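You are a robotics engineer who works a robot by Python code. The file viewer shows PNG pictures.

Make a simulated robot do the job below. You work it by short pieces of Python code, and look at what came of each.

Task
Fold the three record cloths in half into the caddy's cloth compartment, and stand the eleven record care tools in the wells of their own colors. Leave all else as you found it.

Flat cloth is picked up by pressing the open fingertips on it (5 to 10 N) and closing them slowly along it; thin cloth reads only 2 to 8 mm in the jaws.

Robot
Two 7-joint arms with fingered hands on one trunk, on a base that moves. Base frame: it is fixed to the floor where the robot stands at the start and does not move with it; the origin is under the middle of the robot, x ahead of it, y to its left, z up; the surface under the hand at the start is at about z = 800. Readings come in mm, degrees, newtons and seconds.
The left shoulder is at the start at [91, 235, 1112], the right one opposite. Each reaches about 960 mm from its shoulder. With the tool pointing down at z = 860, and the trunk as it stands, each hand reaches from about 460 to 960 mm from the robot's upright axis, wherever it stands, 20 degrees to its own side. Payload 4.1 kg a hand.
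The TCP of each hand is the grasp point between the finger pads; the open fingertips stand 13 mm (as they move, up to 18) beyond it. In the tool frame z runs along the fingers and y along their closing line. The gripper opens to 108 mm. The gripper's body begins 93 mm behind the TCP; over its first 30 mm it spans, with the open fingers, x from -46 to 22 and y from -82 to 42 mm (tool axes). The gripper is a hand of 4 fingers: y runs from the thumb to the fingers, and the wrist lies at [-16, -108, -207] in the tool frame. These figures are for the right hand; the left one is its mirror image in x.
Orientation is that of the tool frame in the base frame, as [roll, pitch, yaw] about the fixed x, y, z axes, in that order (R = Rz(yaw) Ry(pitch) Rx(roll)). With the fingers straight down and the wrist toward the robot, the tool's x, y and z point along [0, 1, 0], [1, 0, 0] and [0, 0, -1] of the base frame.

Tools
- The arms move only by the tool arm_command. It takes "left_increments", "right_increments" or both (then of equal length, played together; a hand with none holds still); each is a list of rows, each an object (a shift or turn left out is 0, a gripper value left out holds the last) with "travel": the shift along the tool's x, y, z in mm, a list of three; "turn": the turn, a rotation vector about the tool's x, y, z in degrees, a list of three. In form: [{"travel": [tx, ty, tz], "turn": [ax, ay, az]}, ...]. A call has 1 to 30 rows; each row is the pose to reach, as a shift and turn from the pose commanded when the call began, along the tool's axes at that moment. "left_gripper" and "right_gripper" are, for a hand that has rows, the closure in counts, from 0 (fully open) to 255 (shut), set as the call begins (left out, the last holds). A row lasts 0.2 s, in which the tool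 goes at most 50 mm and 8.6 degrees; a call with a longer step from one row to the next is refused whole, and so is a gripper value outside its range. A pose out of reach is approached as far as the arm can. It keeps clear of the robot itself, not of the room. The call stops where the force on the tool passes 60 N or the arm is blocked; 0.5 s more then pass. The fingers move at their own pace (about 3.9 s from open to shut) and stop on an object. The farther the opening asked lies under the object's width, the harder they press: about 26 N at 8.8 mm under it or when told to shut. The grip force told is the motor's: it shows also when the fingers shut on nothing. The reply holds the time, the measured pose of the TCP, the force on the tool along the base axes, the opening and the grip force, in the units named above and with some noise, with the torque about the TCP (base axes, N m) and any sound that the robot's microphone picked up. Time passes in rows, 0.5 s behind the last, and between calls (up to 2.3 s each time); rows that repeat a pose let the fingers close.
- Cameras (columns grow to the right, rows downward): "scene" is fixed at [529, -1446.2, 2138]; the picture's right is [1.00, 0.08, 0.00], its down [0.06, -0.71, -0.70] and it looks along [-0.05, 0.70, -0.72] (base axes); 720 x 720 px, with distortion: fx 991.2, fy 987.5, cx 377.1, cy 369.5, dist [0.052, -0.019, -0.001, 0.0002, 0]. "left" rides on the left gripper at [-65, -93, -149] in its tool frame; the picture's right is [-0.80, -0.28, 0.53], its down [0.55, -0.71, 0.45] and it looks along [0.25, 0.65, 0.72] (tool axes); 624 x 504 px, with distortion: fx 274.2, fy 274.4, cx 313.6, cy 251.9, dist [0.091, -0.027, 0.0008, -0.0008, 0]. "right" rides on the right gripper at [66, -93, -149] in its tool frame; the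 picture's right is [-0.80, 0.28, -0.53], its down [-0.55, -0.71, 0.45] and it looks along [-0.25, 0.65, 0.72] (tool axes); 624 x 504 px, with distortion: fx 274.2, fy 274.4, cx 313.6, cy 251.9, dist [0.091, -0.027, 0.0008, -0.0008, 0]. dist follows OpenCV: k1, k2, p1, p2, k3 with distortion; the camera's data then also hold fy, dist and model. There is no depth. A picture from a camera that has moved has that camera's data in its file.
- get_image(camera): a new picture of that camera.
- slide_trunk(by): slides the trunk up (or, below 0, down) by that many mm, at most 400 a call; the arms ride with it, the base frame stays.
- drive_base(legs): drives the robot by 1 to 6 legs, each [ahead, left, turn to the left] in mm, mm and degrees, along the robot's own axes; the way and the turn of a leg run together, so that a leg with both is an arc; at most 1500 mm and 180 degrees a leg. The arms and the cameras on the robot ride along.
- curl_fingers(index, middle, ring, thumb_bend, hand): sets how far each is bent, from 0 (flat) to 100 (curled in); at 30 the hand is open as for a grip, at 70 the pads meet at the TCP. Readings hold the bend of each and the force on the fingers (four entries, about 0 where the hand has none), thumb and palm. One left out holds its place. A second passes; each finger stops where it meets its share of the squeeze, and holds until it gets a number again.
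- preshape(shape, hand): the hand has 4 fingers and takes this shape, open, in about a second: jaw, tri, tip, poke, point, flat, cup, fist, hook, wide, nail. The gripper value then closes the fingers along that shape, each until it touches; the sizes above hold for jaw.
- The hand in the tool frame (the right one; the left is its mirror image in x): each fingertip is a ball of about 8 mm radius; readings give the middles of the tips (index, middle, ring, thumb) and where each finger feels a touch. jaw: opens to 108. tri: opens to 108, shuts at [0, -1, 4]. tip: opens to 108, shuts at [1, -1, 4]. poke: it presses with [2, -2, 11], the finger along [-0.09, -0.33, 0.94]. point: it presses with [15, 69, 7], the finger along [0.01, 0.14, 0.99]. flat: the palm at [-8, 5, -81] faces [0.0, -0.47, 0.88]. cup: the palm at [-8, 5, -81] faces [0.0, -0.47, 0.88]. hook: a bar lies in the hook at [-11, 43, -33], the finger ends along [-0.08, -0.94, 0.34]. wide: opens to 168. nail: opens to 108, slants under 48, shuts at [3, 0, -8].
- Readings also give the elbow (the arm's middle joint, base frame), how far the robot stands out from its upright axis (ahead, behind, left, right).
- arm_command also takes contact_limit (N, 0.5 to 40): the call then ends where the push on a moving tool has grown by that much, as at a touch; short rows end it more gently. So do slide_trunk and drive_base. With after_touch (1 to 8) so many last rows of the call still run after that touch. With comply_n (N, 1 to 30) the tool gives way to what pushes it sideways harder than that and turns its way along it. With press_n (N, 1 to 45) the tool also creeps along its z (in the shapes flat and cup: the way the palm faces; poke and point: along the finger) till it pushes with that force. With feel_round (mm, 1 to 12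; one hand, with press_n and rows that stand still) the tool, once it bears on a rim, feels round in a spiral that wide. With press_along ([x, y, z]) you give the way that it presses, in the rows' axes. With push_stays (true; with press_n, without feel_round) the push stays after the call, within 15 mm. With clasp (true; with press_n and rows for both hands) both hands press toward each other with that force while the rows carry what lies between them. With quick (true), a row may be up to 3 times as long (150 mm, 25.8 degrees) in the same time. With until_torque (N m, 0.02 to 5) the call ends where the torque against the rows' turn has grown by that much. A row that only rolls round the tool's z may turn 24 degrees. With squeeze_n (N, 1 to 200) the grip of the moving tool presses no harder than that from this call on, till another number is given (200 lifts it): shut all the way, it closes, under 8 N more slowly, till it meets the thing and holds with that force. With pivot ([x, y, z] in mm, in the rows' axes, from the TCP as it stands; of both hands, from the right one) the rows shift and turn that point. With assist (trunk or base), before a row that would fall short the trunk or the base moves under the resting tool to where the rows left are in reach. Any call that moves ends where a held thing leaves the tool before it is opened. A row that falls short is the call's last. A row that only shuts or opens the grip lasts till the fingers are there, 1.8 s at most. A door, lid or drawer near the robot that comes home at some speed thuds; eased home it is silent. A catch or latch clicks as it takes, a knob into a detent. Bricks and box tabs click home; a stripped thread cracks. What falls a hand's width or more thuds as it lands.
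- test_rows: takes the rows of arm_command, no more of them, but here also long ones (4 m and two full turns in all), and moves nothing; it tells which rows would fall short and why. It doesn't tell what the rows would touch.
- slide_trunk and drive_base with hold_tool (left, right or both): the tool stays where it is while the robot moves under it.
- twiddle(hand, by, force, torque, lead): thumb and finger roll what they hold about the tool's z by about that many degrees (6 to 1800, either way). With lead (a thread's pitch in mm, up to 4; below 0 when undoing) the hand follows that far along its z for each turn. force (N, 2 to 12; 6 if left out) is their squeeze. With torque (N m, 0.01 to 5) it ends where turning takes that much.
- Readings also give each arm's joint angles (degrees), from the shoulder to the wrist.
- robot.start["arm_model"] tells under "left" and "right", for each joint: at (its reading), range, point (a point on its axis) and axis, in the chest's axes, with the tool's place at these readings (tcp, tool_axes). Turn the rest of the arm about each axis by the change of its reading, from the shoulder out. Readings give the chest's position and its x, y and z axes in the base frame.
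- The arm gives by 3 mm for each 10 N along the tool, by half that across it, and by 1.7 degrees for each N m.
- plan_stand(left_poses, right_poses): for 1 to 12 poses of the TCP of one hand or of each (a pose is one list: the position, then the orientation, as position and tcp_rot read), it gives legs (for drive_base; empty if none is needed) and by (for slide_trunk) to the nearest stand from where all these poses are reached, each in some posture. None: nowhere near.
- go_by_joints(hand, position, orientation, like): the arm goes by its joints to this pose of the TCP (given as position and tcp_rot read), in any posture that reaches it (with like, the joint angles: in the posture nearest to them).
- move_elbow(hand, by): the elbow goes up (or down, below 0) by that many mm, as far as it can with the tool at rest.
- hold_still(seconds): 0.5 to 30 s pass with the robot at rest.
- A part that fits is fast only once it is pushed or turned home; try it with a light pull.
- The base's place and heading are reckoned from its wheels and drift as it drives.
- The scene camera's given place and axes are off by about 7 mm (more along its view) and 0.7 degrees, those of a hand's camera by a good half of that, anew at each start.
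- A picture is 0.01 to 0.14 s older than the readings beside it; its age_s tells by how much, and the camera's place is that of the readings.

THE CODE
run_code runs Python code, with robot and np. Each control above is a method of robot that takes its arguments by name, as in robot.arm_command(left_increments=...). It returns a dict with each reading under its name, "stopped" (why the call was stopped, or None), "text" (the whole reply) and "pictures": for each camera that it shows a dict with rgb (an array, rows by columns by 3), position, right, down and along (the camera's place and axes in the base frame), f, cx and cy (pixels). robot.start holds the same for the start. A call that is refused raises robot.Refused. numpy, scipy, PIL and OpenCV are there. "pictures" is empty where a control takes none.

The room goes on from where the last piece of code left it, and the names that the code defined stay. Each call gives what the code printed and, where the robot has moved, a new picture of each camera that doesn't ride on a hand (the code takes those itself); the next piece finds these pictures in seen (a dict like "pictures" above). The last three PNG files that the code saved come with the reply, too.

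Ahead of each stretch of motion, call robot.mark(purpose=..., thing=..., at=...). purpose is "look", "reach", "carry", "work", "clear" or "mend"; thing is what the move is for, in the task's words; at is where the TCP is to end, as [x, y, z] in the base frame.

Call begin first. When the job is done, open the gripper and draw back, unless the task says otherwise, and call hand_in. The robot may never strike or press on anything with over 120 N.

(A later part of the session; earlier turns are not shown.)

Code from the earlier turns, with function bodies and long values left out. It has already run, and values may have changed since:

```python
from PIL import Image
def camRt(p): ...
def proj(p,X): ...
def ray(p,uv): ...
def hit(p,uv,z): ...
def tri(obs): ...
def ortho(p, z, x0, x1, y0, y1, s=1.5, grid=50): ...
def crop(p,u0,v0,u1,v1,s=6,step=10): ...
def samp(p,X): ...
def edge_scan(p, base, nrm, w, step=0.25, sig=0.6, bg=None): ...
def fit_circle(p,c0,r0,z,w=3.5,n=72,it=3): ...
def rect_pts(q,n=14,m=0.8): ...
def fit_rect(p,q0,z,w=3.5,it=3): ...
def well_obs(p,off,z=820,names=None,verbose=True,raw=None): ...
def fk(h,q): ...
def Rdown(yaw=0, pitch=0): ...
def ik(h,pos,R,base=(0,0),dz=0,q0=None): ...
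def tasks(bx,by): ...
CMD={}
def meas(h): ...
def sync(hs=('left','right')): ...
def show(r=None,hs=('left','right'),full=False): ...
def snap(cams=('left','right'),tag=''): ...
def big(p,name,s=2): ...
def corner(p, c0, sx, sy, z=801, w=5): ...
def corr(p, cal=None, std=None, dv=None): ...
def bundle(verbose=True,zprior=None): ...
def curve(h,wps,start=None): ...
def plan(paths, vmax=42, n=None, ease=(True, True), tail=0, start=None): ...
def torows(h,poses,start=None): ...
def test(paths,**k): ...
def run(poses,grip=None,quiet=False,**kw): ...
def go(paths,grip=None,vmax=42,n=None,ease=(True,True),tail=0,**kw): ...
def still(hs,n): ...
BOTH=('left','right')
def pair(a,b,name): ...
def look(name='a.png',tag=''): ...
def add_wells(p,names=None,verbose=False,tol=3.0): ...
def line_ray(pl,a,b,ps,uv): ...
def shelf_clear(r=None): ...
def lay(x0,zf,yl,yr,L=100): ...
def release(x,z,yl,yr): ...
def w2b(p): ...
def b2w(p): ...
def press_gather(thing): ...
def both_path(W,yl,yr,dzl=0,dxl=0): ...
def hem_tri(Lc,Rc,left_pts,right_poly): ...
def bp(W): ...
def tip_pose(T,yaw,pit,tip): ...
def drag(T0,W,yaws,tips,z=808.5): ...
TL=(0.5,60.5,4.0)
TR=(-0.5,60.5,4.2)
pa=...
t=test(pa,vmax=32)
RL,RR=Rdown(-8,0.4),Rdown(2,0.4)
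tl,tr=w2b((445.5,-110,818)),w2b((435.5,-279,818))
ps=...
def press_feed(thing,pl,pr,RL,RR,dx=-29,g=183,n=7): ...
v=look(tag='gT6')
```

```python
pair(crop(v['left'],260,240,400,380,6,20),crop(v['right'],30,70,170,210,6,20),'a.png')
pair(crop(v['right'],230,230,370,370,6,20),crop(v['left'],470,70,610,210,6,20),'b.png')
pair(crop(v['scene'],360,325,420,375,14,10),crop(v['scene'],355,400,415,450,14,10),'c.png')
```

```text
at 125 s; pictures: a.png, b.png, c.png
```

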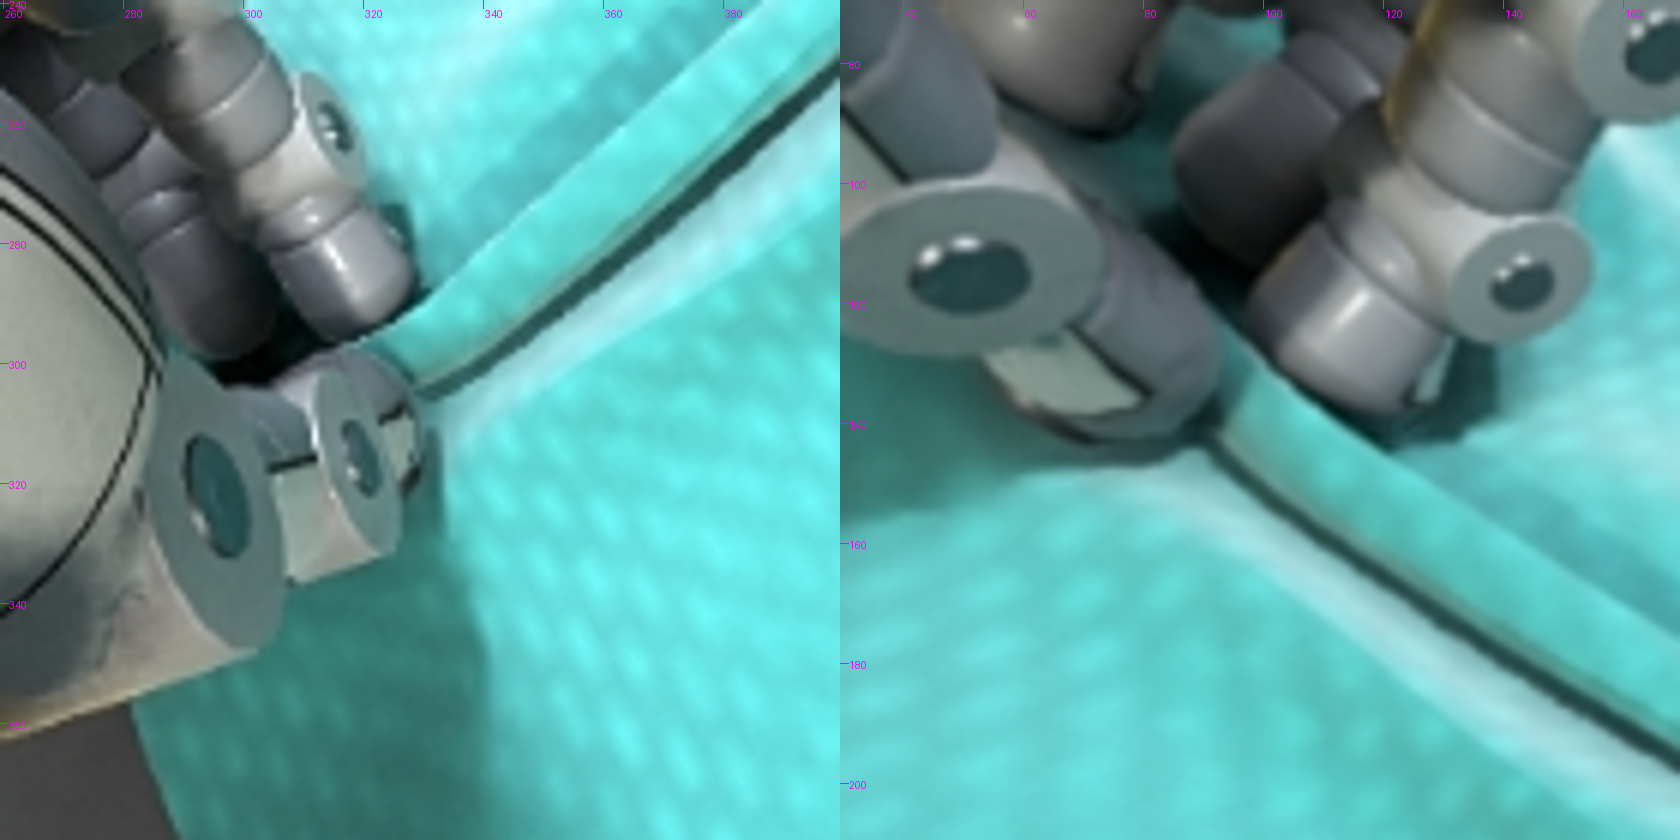

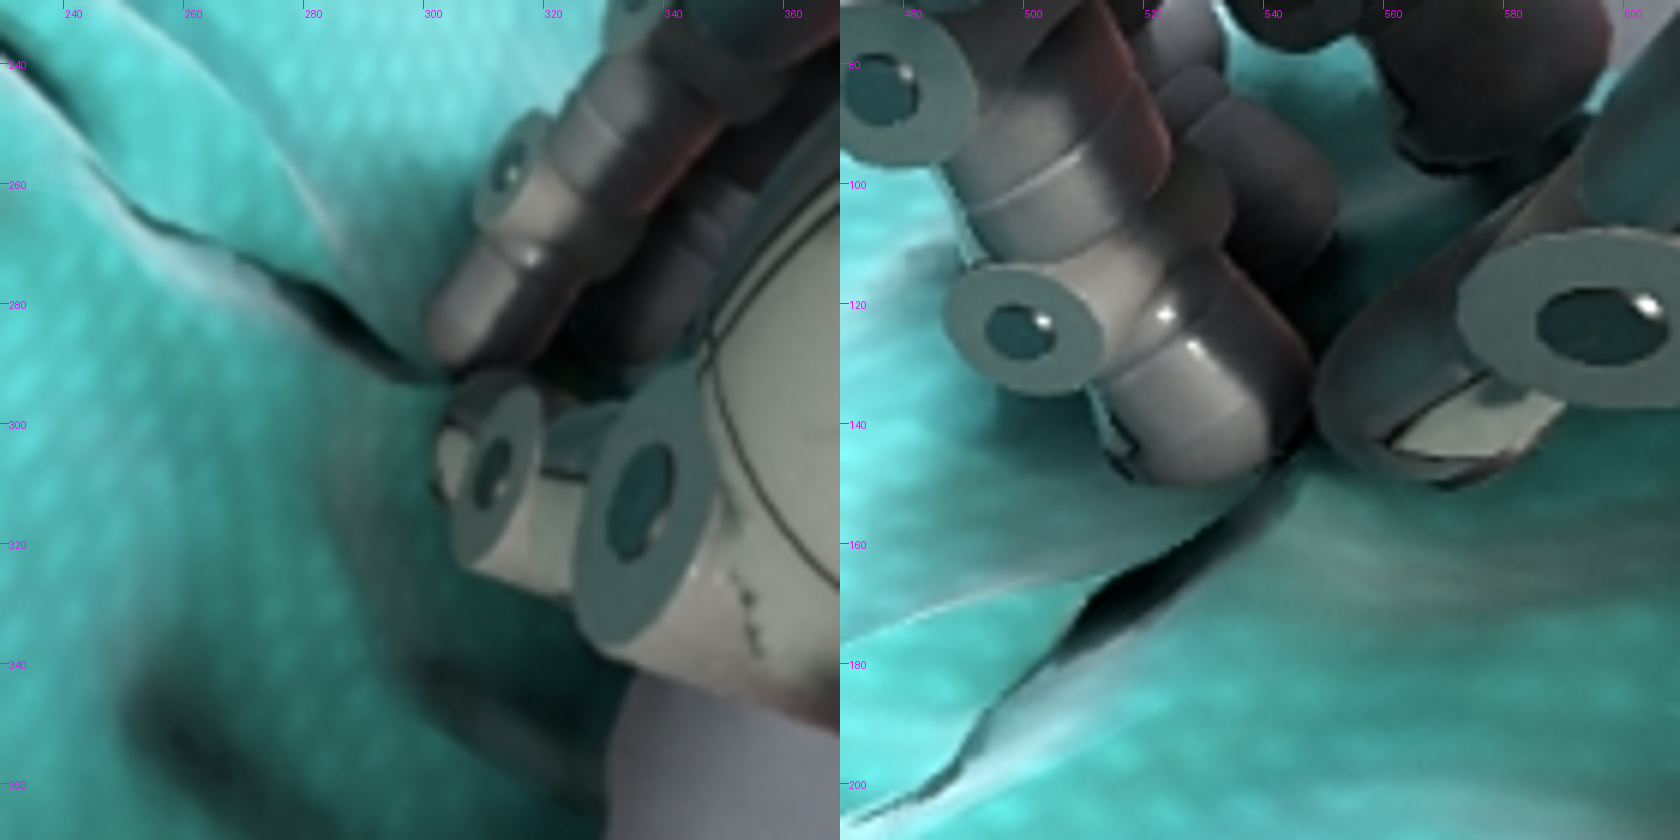

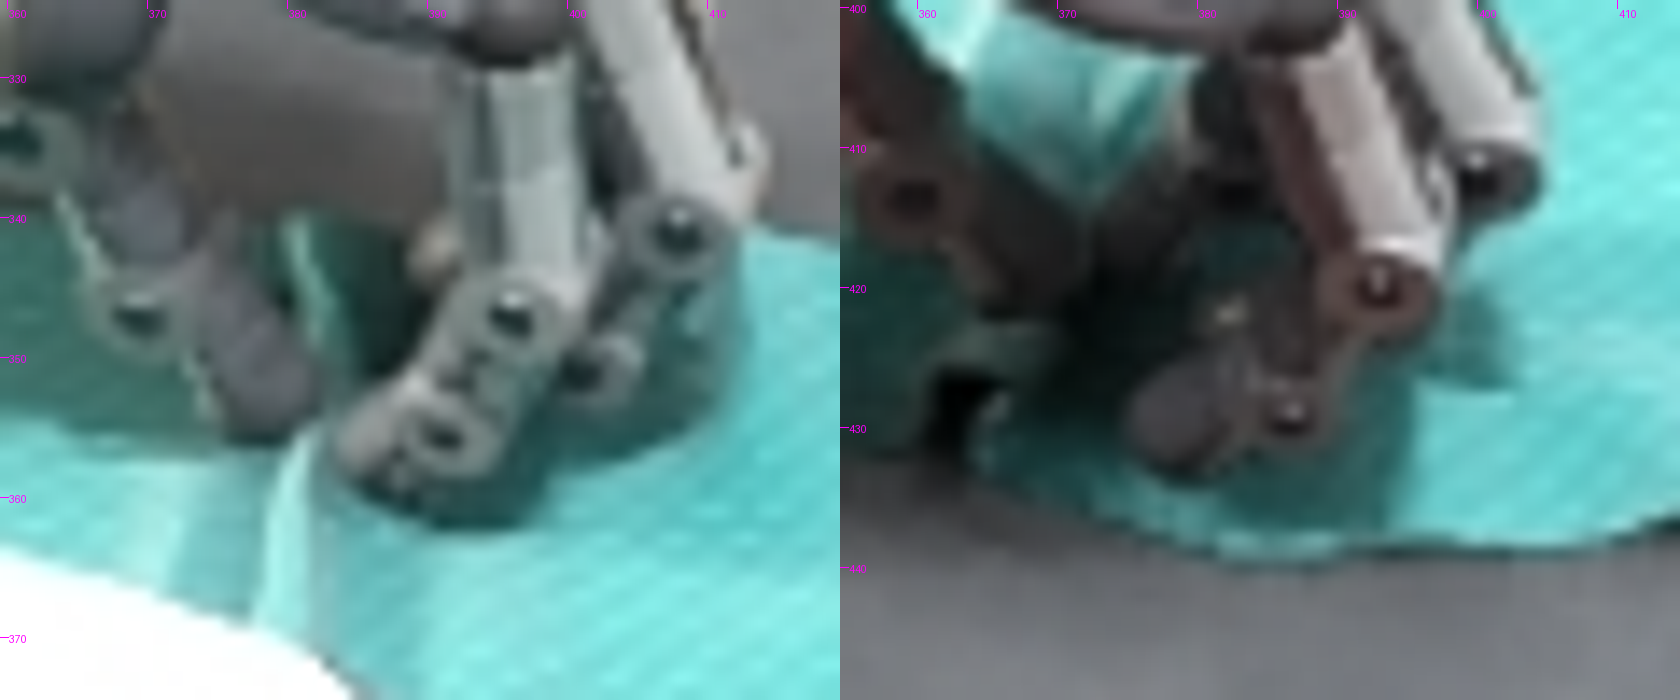

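```python
sync()
robot.mark(purpose='mend',thing='teal record cloth',at=[440,-105,821])
hold={h:[(CMD[h][0]+[0,0,z],CMD[h][1]) for z in (10,18,20,20,20)] for h in BOTH}
pa={'left':[tip_pose(w2b((490,-112,828)),-8,-7,TL),tip_pose(w2b((504,-112,815)),-8,-7,TL)],'right':[tip_pose(w2b((495,-258,828)),8,-7,TR),tip_pose(w2b((510,-258,815)),8,-7,TR)]}
ps=plan(pa,n=9,start={h:hold[h][-1] for h in BOTH})
run({h:hold[h]+ps[h] for h in BOTH},grip={'left':0,'right':0}); sync()
p1={'left':[tip_pose(w2b((504,-112,807.8)),-8,-7,TL)],'right':[tip_pose(w2b((510,-258,807.8)),8,-7,TR)]}
r=go(p1,n=2,ease=(False,False),tail=1,press_n=6)
pd={'left':[(CMD['left'][0]+[58,-4,0],Rdown(-8,-7))],'right':[(CMD['right'][0]+[42,0,0],Rdown(8,-7))]}
robot.mark(purpose='mend',thing='teal record cloth',at=list(pd['left'][-1][0]))
r=go(pd,vmax=10,press_n=6)
v=look(tag='flatT5')
pair(ortho(corr(v['left']),803,300,600,-350,-50,2.2,20),ortho(corr(v['right']),803,300,600,-350,-50,2.2,20),'b.png')
ortho(corr(v['scene']),801,280,620,-370,-20,2.5).save('c.png')
```

```text
err left [-2.7  1.  -4.4] [-0.2  0.2  0.4]
  err right [-1.7  0.3 -3.2] [-0.4  0.4 -0. ]
t 128.2 stopped: None
  left [442.4, -101.0, 821.9] [-172.8, 0.2, 82.4] F [-1.4, -0.5, 0.0] w 105.3 gf 0.0 ff [0.0, 0.1, 0.1, 0.1, 0.1, 0.0] q [12, 63, -62, 124, 9, -57, 70]
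  right [449.0, -263.3, 823.3] [-172.6, 0.3, 98.0] F [-0.6, 0.8, 1.2] w 104.2 gf 0.1 ff [0.0, 0.1, 0.1, 0.0, 0.1, 0.0] q [33, 6, -78, 98, 3, -90, 81]
   > left joints allow a turn about the tool's z of: [60.0, -30.0]
   > right joints allow a turn about the tool's z of: [40.0, -250.0]
  err left [ 0.6 -0.3  1. ] [ 0.4 -0.7 -0. ]
  err right [-0.7  1.   1. ] [ 0.1 -0.7 -0. ]
t 129.3 stopped: None
  left [445.7, -102.3, 820.1] [-173.6, -0.5, 82.0] F [-3.1, 0.4, 8.0] w 104.2 gf 0.0 ff [0.1, 0.1, 0.1, 0.1, 0.1, 0.1] q [12, 62, -62, 123, 8, -57, 69]
  right [450.0, -262.6, 820.3] [-173.7, 0.0, 98.0] F [-0.4, -0.9, 7.2] w 103.4 gf 0.1 ff [0.0, 0.1, 0.0, 0.0, 0.1, 0.1] q [33, 6, -78, 97, 2, -89, 81]
   > left joints allow a turn about the tool's z of: [60.0, -30.0]
   > right joints allow a turn about the tool's z of: [30.0, -90.0]
  err left [-1.7 -1.3  0.8] [-0.1 -0.2  0. ]
  err right [-1.2  0.2  1. ] [ 0.1 -0.1  0.2]
t 131.6 stopped: None
  left [502.0, -107.6, 820.9] [-173.2, 0.1, 82.0] F [-7.3, -0.6, 7.9] w 105.6 gf 0.0 ff [0.0, 0.0, 0.0, 0.1, 0.0, 0.0] q [19, 59, -62, 116, 16, -56, 65]
  right [490.8, -262.4, 821.3] [-173.1, -0.1, 98.2] F [-4.3, 0.5, 6.9] w 104.5 gf 0.1 ff [0.1, 0.0, 0.0, 0.0, 0.1, 0.0] q [36, 6, -75, 92, 5, -86, 78]
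   > left joints allow a turn about the tool's z of: [50.0, -30.0]
   > right joints allow a turn about the tool's z of: [40.0, -160.0]
at 132 s; pictures: scene, a.png, b.png, c.png
```

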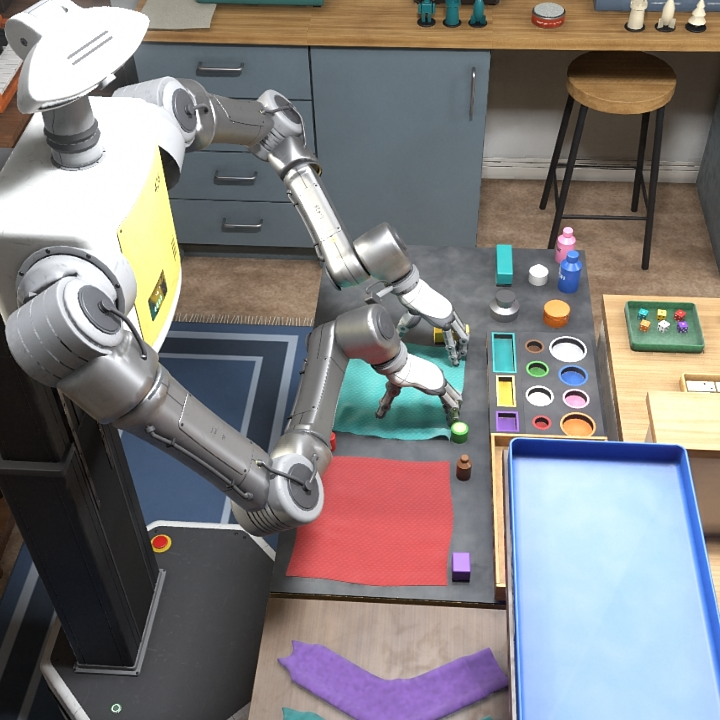

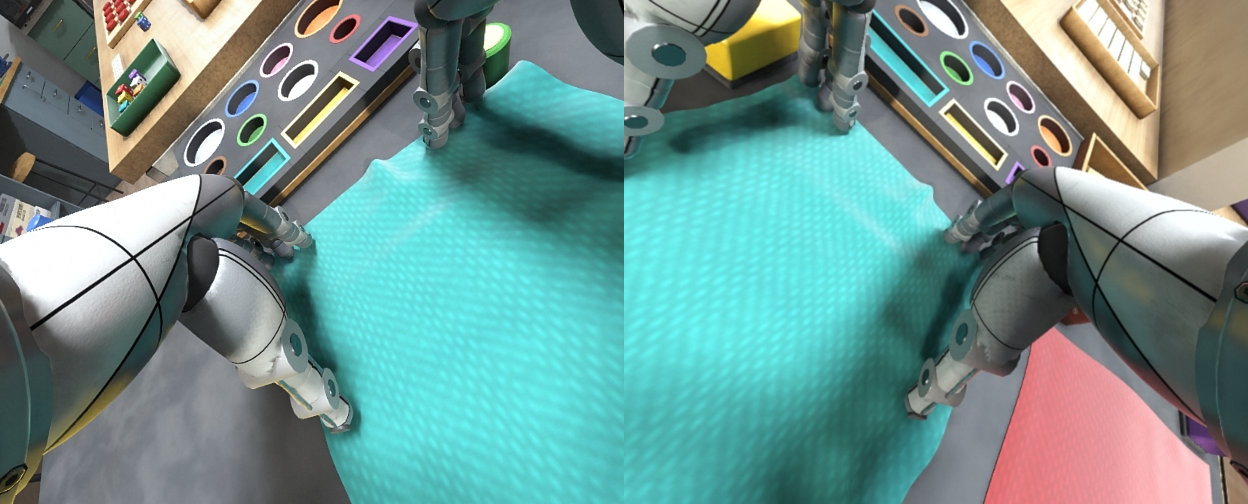

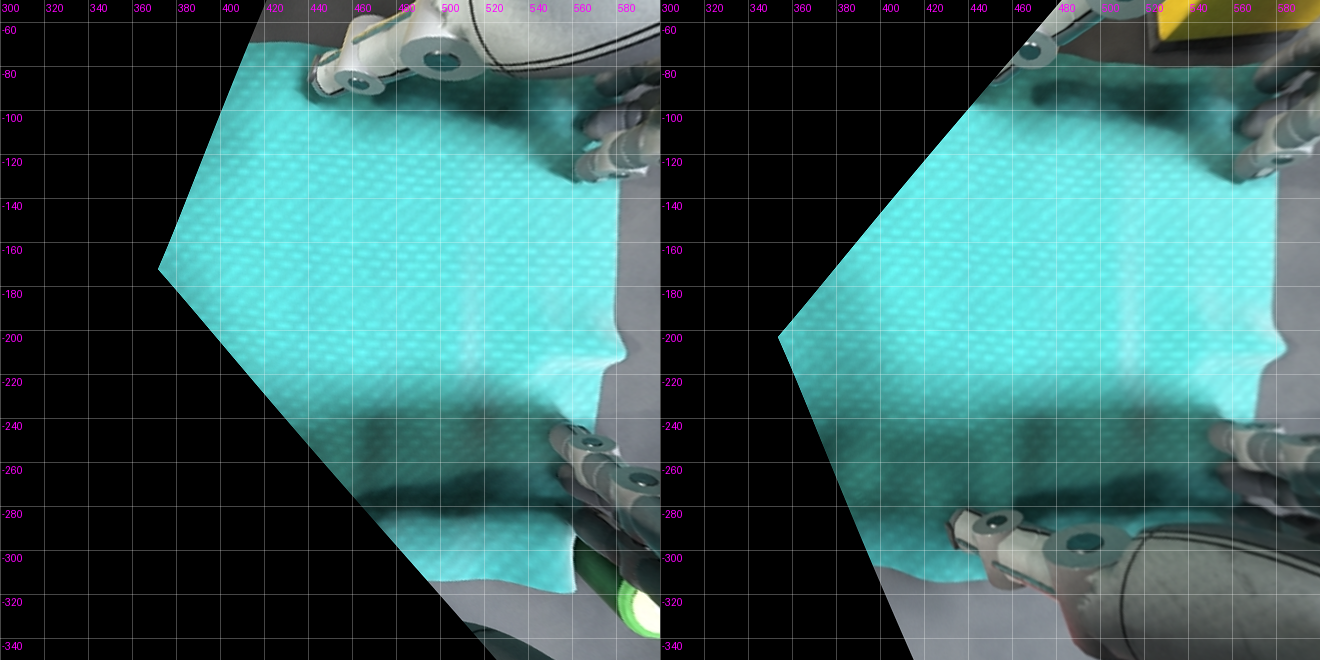

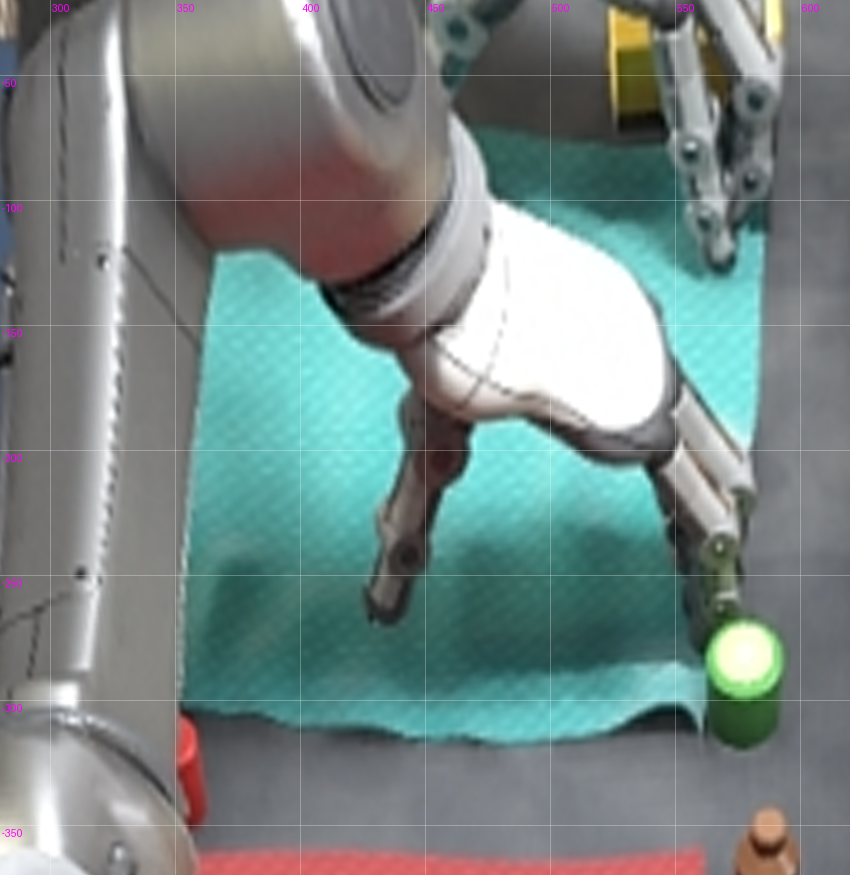

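```python
import inspect
v=look('a.png','tealflat2')
show(full=True)
sc=corr(v['scene'])
im=ortho(sc,801,280,880,-660,260,s=1.2); im.save('b.png')
Image.fromarray(v['scene']['rgb']).resize((1080,1080),Image.BICUBIC).save('c.png')
```

```text
t 131.6 stopped: None
  left [502.0, -107.6, 820.9] [-173.2, 0.1, 82.0] F [-7.3, -0.6, 7.9] w 105.6 gf 0.0 ff [0.0, 0.0, 0.0, 0.1, 0.0, 0.0] q [19, 59, -62, 116, 16, -56, 65]
    tips [[-9.8, 61.5, 4.2], [10.2, 63.9, 3.9], [27.9, 62.0, 0.2], [6.9, -61.5, 1.6]] M [0.19, -0.54, 0.19]
  right [490.8, -262.4, 821.3] [-173.1, -0.1, 98.2] F [-4.3, 0.5, 6.9] w 104.5 gf 0.1 ff [0.1, 0.0, 0.0, 0.0, 0.1, 0.0] q [36, 6, -75, 92, 5, -86, 78]
    tips [[7.7, 60.6, 4.0], [-9.4, 63.4, 3.8], [-28.9, 62.2, -0.4], [-7.1, -60.6, 2.1]] M [-0.21, -0.4, 0.07]
   > left joints allow a turn about the tool's z of: [50.0, -30.0]
   > right joints allow a turn about the tool's z of: [40.0, -160.0]
at 132 s; pictures: a.png, b.png, c.png
```

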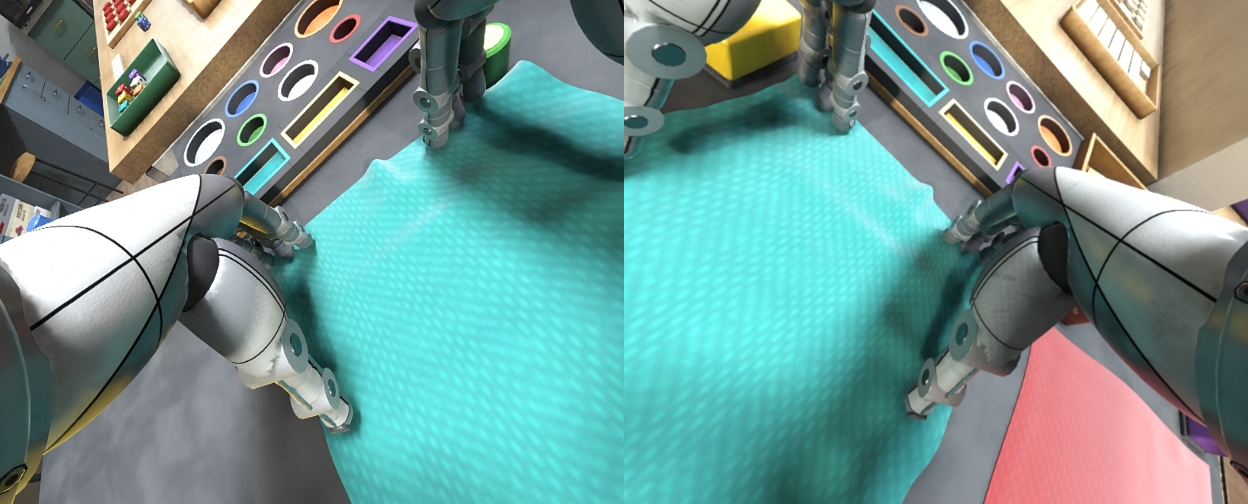

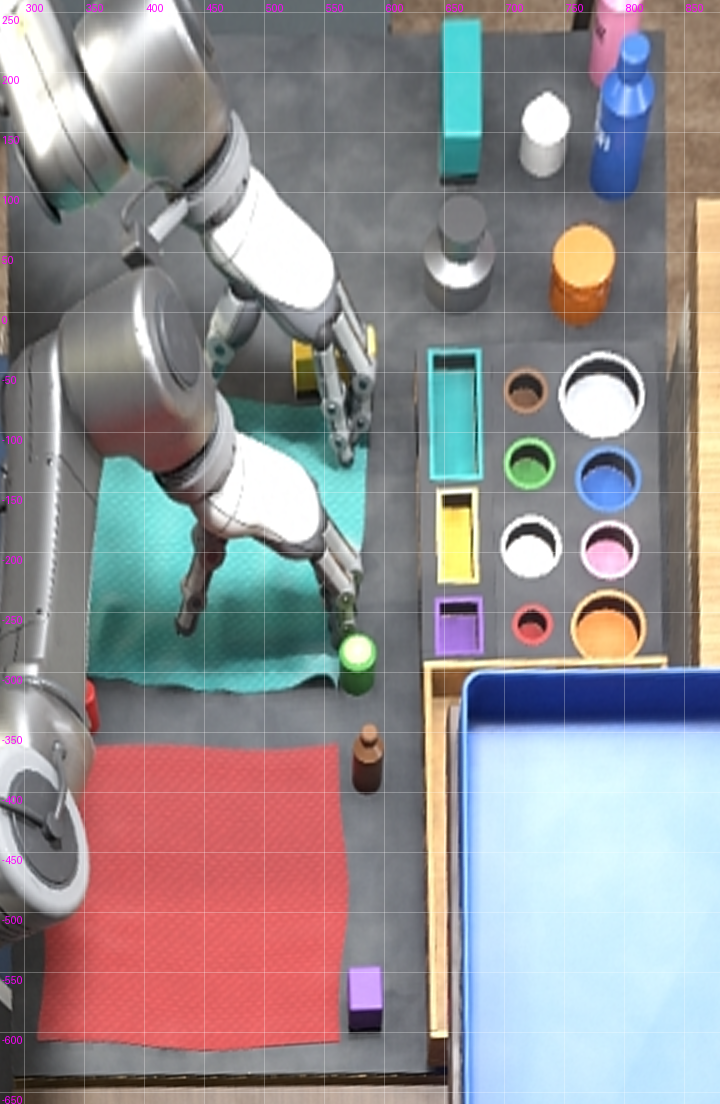

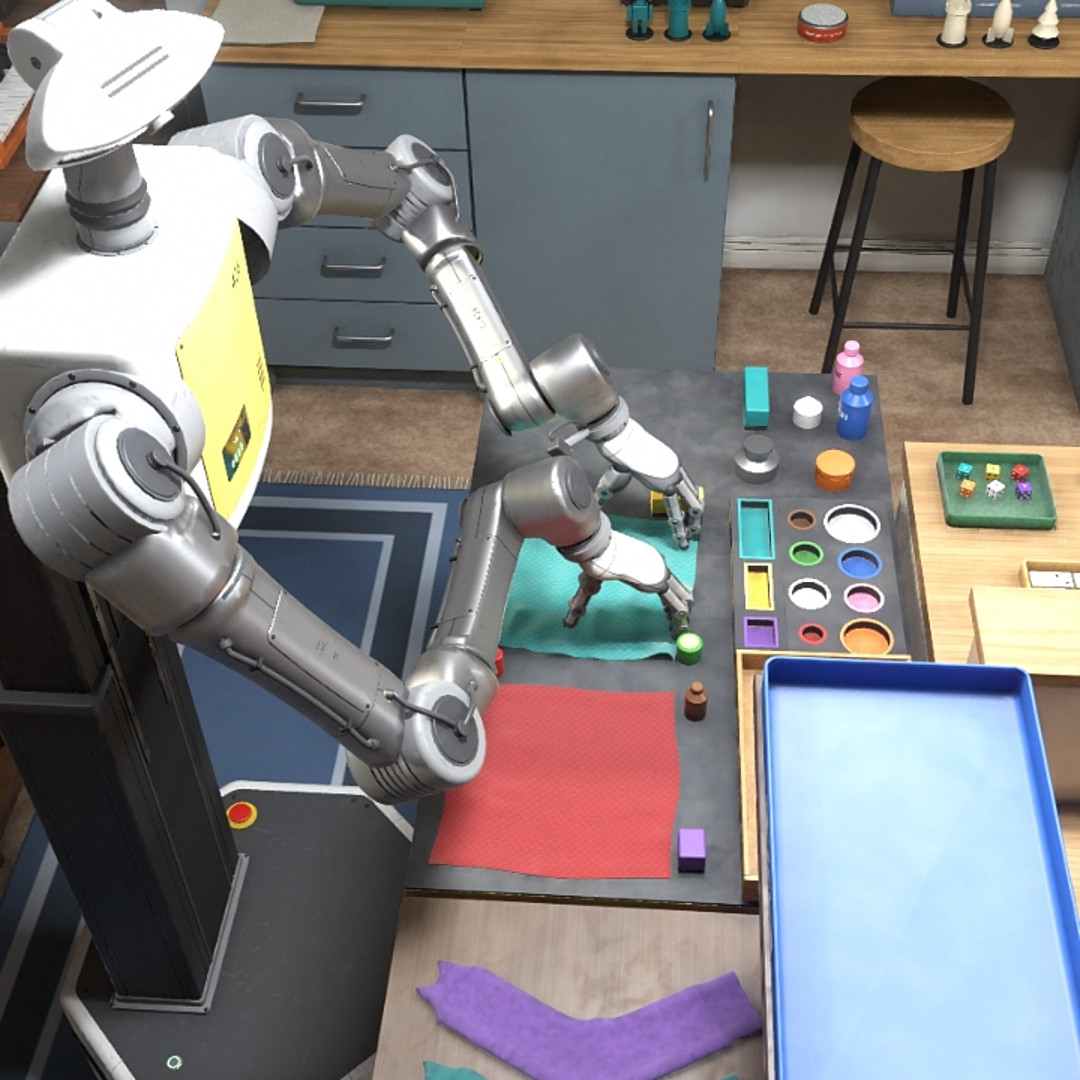

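```python
sync()
def cf(C,ang,u,v,z):
    a=np.radians(ang); return np.array([C[0]+u*np.cos(a)-v*np.sin(a),C[1]+u*np.sin(a)+v*np.cos(a),z])
Ct=(451.5,-191); at=-4
pl=cf(Ct,at,-40.5,85,832); pr=cf(Ct,at,-40.5,-85,832)
paths={'left':[(CMD['left'][0]+[0,0,20],CMD['left'][1]),((CMD['left'][0]+pl)/2*[1,1,0]+[0,0,848],Rdown(-8.5,-3.5)),(pl,Rdown(-9,0))],
       'right':[(CMD['right'][0]+[0,0,20],CMD['right'][1]),((CMD['right'][0]+pr)/2*[1,1,0]+[0,0,848],Rdown(5,-3.5)),(pr,Rdown(1,0))]}
print(test(paths))
```

```text
5 rows: every row is in reach
left fingertips at the last pose, as now bent (base frame): [[478.0, -121.0, 824.0], [483.0, -102.0, 824.0], [484.0, -84.0, 828.0], [359.0, -85.0, 828.0]]
right fingertips at the last pose, as now bent (base frame): [[468.0, -265.0, 825.0], [470.0, -283.0, 825.0], [470.0, -301.0, 829.0], [346.0, -282.0, 829.0]]
{'stopped': None, 'text': 'every row is in reach\nleft fingertips at the last pose, as now bent (base frame): [[478.0, -121.0, 824.0], [483.0, -102.0, 824.0], [484.0, -84.0, 828.0], [359.0, -85.0, 828.0]]\nright fingertips at the last pose, as now bent (base frame): [[468.0, -265.0, 825.0], [470.0, -283.0, 825.0], [470.0, -301.0, 829.0], [346.0, -282.0, 829.0]]', 'every row is in reach': '', 'left fingertips at the last pose, as now bent (base frame)': [[478.0, -121.0, 824.0], [483.0, -102.0, 824.0], [484.0, -84.0, 828.0], [359.0, -85.0, 828.0]], 'right fingertips at the last pose, as now bent (base frame)': [[468.0, -265.0, 825.0], [470.0, -283.0, 825.0], [470.0, -301.0, 829.0], [346.0, -282.0, 829.0]], 'pictures': {}}
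at 132 s; pictures: scene
```

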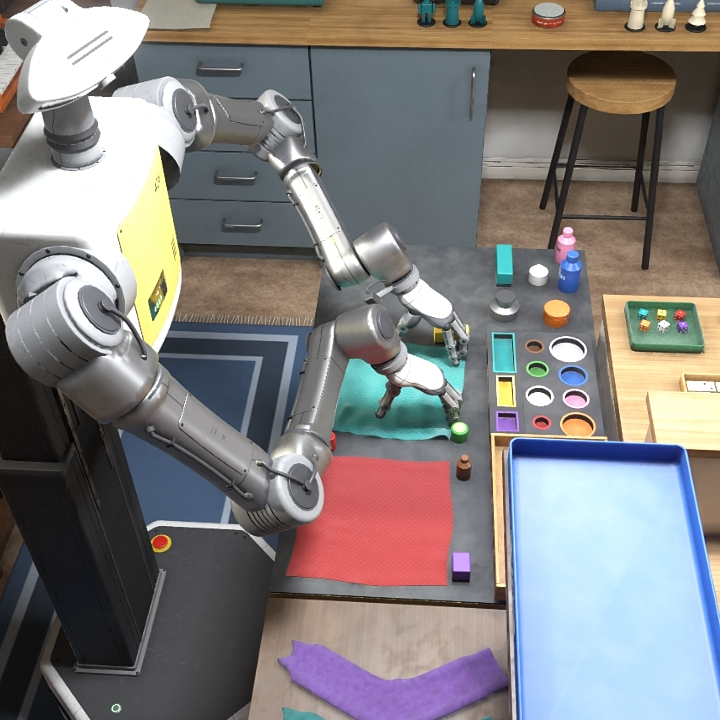

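```python
robot.mark(purpose='reach',thing='teal record cloth',at=list(pl))
r=go(paths,grip={'left':0,'right':0},vmax=36)
sync()
v=look('a.png','tealhover3')
L=corr(v['left']); R_=corr(v['right'])
pair(ortho(L,801,290,630,-350,-30,s=2,grid=20),ortho(R_,801,290,630,-350,-30,s=2,grid=20),'b.png')
```

```text
err left [ 1.4  1.7 -2.5] [-0.3  1.  -0.2]
  err right [ 2.  -0.6 -1.7] [-0.1  0.9 -0.1]
t 133.3 stopped: None
  left [418.4, -101.7, 829.5] [-179.1, 0.4, 80.8] F [1.3, -0.2, 0.6] w 105.6 gf 0.1 ff [0.0, 0.0, 0.1, 0.0, 0.0, 0.0] q [4, 64, -59, 126, -4, -53, 72]
  right [407.2, -273.6, 830.3] [-179.1, 0.1, 90.9] F [0.3, -1.1, 1.6] w 104.5 gf 0.1 ff [0.1, 0.0, 0.1, 0.0, 0.1, 0.0] q [27, 6, -83, 102, -10, -98, 89]
   > left joints allow a turn about the tool's z of: [330.0, -30.0]
   > right joints allow a turn about the tool's z of: [30.0, -110.0]
at 133 s; pictures: scene, a.png, b.png
```

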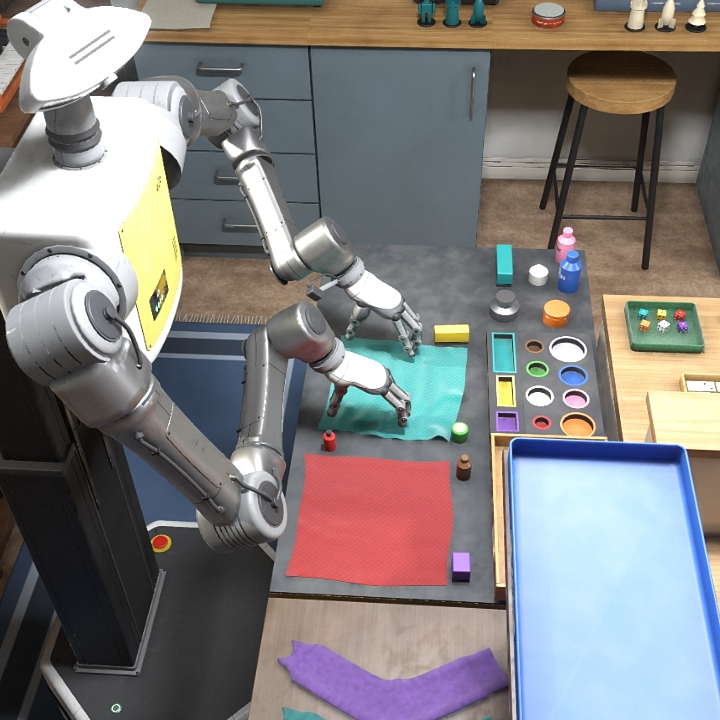

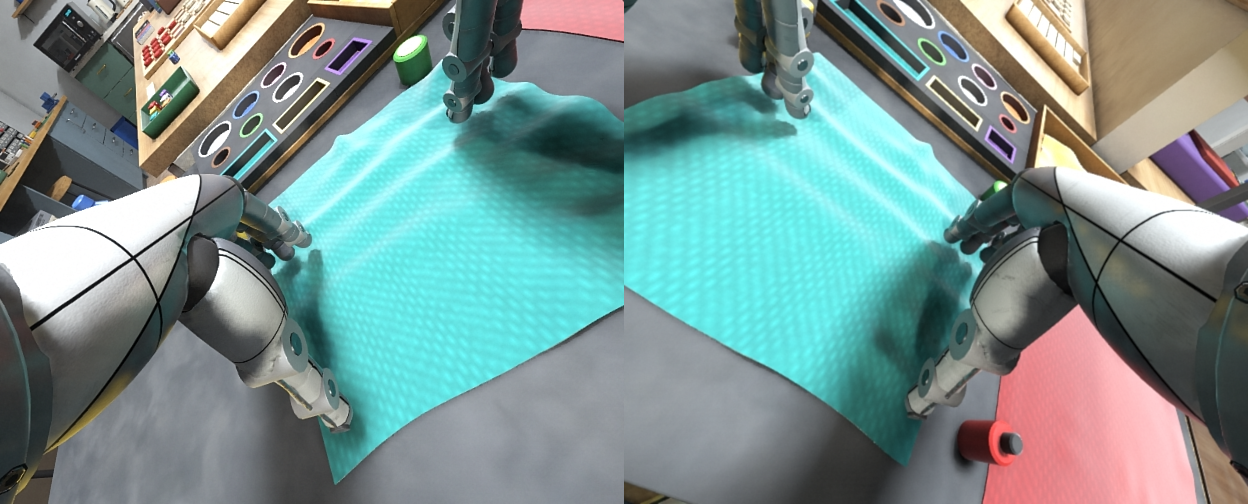

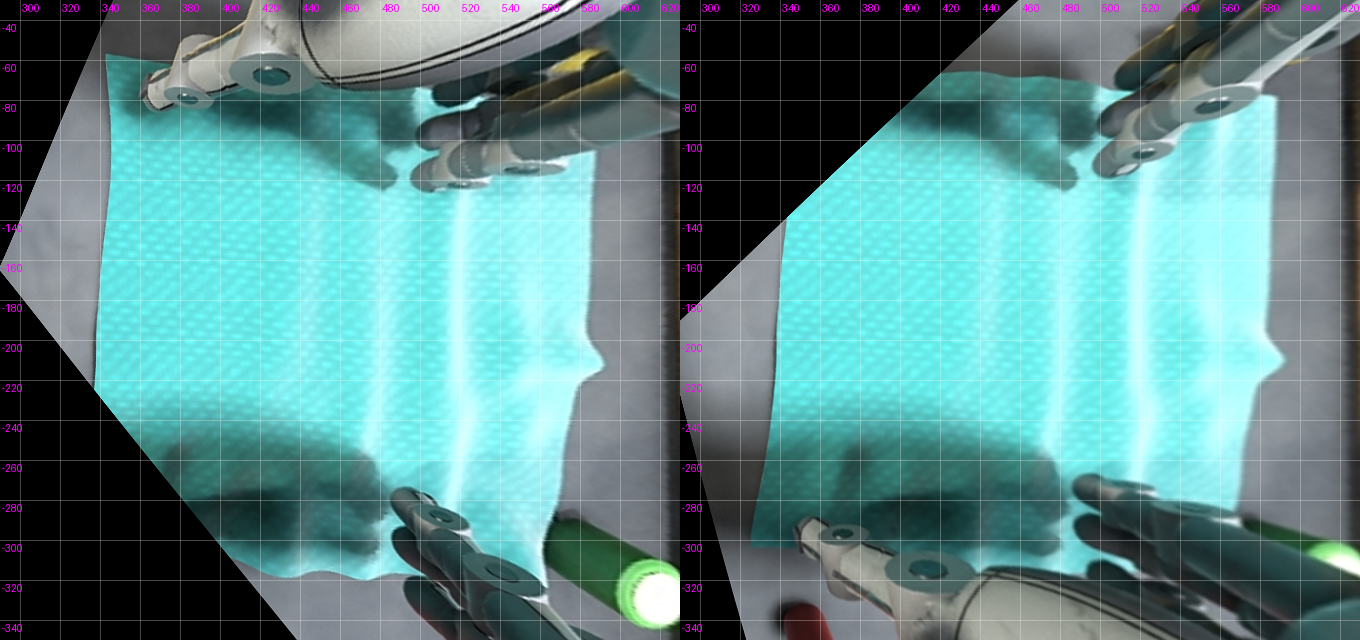

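```python
pl=w2b([424,-104,0]); pr=w2b([407.5,-275,0]); print(pl,pr)
RL=Rdown(-9,0.4); RR=Rdown(0.5,0.4)
robot.mark(purpose='work',thing='teal record cloth',at=[pl[0]-15,pl[1],812])
ps=plan({'left':[((pl[0],pl[1],819),RL),((pl[0],pl[1],811.5),RL)],'right':[((pr[0],pr[1],819),RR),((pr[0],pr[1],811.7),RR)]},n=3,ease=(False,False),tail=2)
r=run(ps,press_n=9,quiet=True); show(full=True)
if min(r['left_ft_force'][2],r['right_ft_force'][2])>5:
    d=np.array([-16*np.cos(np.radians(4)),16*np.sin(np.radians(4)),0])
    ps=plan({h:[(CMD[h][0]+d,CMD[h][1])] for h in BOTH},n=5,ease=(False,False))
    r=run(ps,grip={'left':78,'right':78},press_n=9,quiet=True); show(full=True)
v=look('a.png','tealfeed3')
L=corr(v['left']); R_=corr(v['right'])
pair(ortho(L,801,290,630,-350,-30,s=2,grid=20),ortho(R_,801,290,630,-350,-30,s=2,grid=20),'b.png')
```

```text
[ 424.16819428 -101.54889022    0.        ] [ 407.22378227 -272.50542534    0.        ]
t 134.6 stopped: None
  left [424.4, -101.8, 812.1] [179.2, -0.3, 80.9] F [-1.9, 1.4, 9.9] w 105.0 gf 0.1 ff [0.0, 0.1, 0.0, 0.0, 0.0, 0.0] q [3, 61, -58, 122, -7, -51, 72]
    tips [[-9.8, 61.5, 4.2], [10.4, 60.5, 3.6], [27.9, 62.0, 0.2], [6.9, -61.5, 1.6]] M [0.16, -0.36, 0.11]
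  right [406.7, -272.4, 813.1] [179.4, 0.1, 90.7] F [-2.0, 0.3, 3.0] w 104.5 gf 0.1 ff [0.0, 0.1, 0.0, 0.1, 0.0, 0.0] q [26, 6, -84, 99, -12, -95, 90]
    tips [[7.7, 60.6, 4.0], [-10.2, 62.0, 4.2], [-28.9, 62.2, -0.4], [-7.1, -60.6, 2.1]] M [-0.21, -0.12, 0.17]
   > left_mean force: [-0.96, 0.55, 15.74]
   > right_mean force: [-1.57, 0.41, 2.81]
   > left joints allow a turn about the tool's z of: [330.0, -30.0]
   > right joints allow a turn about the tool's z of: [30.0, -130.0]
at 135 s; pictures: scene, a.png, b.png
```

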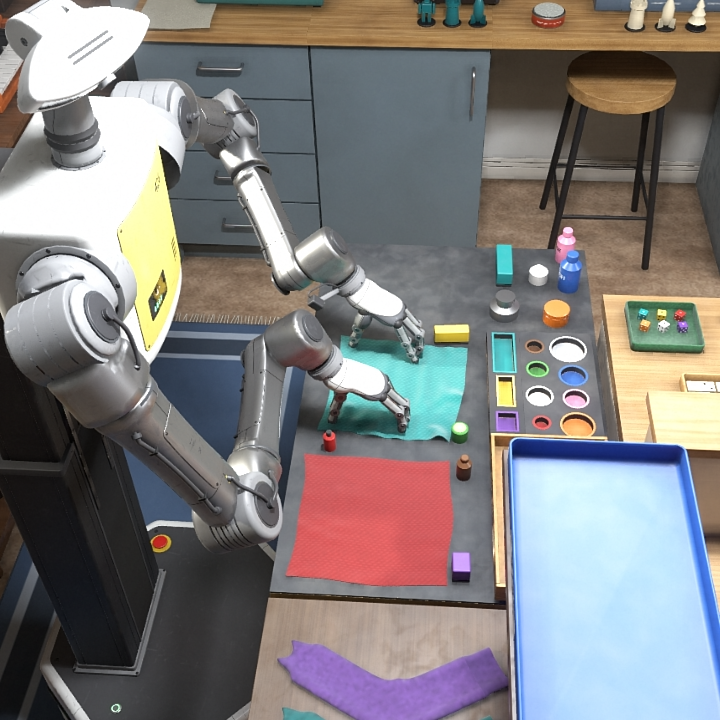

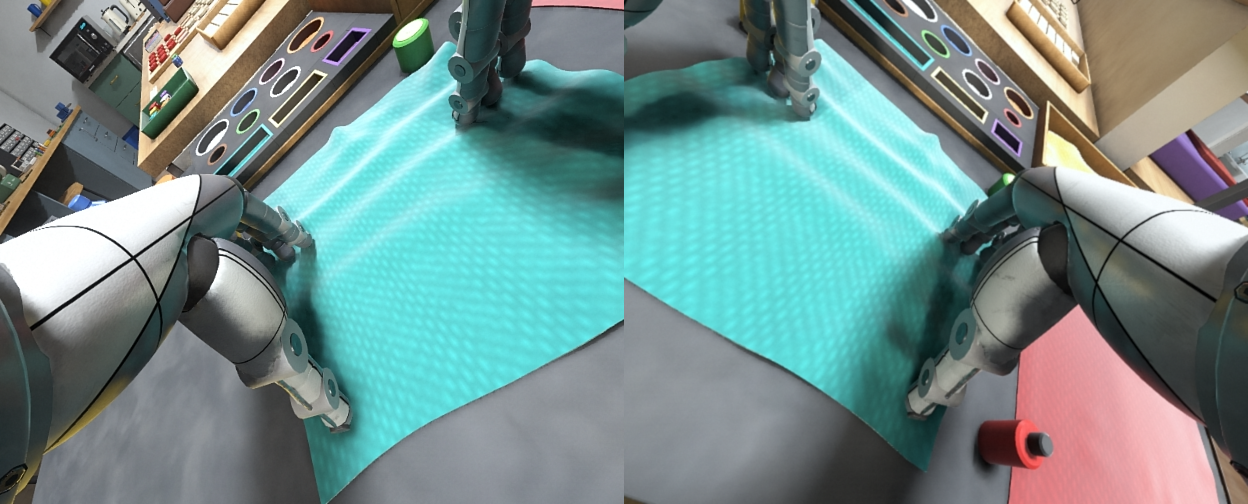

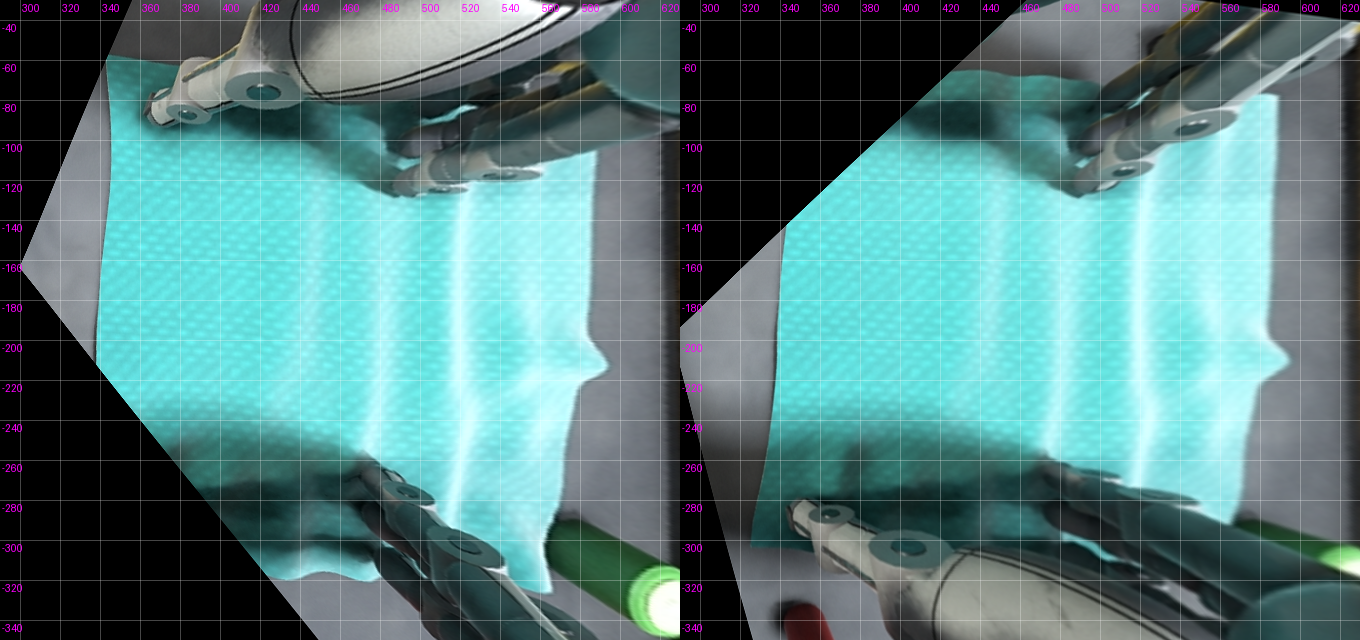

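```python
r=run(still(BOTH,2),press_n=9,quiet=True); show(full=True)
if min(r['left_ft_force'][2],r['right_ft_force'][2])>5:
    d=np.array([-16*np.cos(np.radians(4)),16*np.sin(np.radians(4)),0])
    ps=plan({h:[(CMD[h][0]+d,CMD[h][1])] for h in BOTH},n=5,ease=(False,False))
    r=run(ps,grip={'left':78,'right':78},press_n=9,quiet=True); show(full=True)
v=look('a.png','tealfeed3')
L=corr(v['left']); R_=corr(v['right'])
pair(ortho(L,801,290,630,-350,-30,s=2,grid=20),ortho(R_,801,290,630,-350,-30,s=2,grid=20),'b.png')
```

```text
t 135.5 stopped: None
  left [424.0, -101.8, 812.4] [179.0, -0.4, 81.0] F [-2.3, 2.0, 9.7] w 105.6 gf 0.0 ff [0.0, 0.1, 0.0, 0.1, 0.1, 0.0] q [2, 61, -58, 122, -8, -51, 73]
    tips [[-9.8, 61.5, 4.2], [10.7, 60.7, 5.1], [27.9, 62.0, 0.2], [6.9, -61.5, 1.6]] M [0.09, -0.46, 0.18]
  right [406.6, -272.4, 812.3] [179.1, 0.1, 90.7] F [-2.4, 0.3, 6.0] w 104.5 gf 0.1 ff [0.0, 0.1, 0.0, 0.0, 0.0, 0.1] q [26, 6, -84, 99, -13, -95, 90]
    tips [[7.7, 60.6, 4.0], [-10.2, 62.0, 4.2], [-28.9, 62.2, -0.4], [-7.1, -60.6, 2.1]] M [-0.21, -0.31, 0.18]
   > left_mean force: [-1.78, 1.92, 9.95]
   > right_mean force: [-2.44, 0.27, 5.33]
   > left joints allow a turn about the tool's z of: [330.0, -30.0]
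   > right joints allow a turn about the tool's z of: [30.0, -130.0]
t 137.0 stopped: None
  left [411.2, -100.8, 812.2] [179.1, -0.1, 81.0] F [4.4, -0.6, 6.4] w 39.4 gf 4.8 ff [0.0, 0.0, 0.1, 0.0, 0.0, 0.0] q [0, 62, -58, 123, -9, -50, 73]
    tips [[-7.5, 28.4, 4.0], [10.4, 28.6, 2.6], [26.2, 34.8, 0.0], [-0.1, -14.1, -0.4]] M [0.12, -0.14, 0.09]
  right [393.4, -271.2, 812.1] [179.0, 0.2, 90.7] F [5.4, -1.7, 7.4] w 44.6 gf 4.7 ff [0.0, 0.0, 0.0, 0.0, 0.1, 0.0] q [25, 5, -86, 100, -14, -96, 91]
    tips [[7.8, 21.5, 1.7], [-10.3, 38.7, 2.9], [-28.4, 36.2, 0.5], [0.3, -14.8, -0.2]] M [0.11, 0.17, 0.31]
   > left joints allow a turn about the tool's z of: [330.0, -30.0]
   > right joints allow a turn about the tool's z of: [20.0, -180.0]
at 137 s; pictures: scene, a.png, b.png
```

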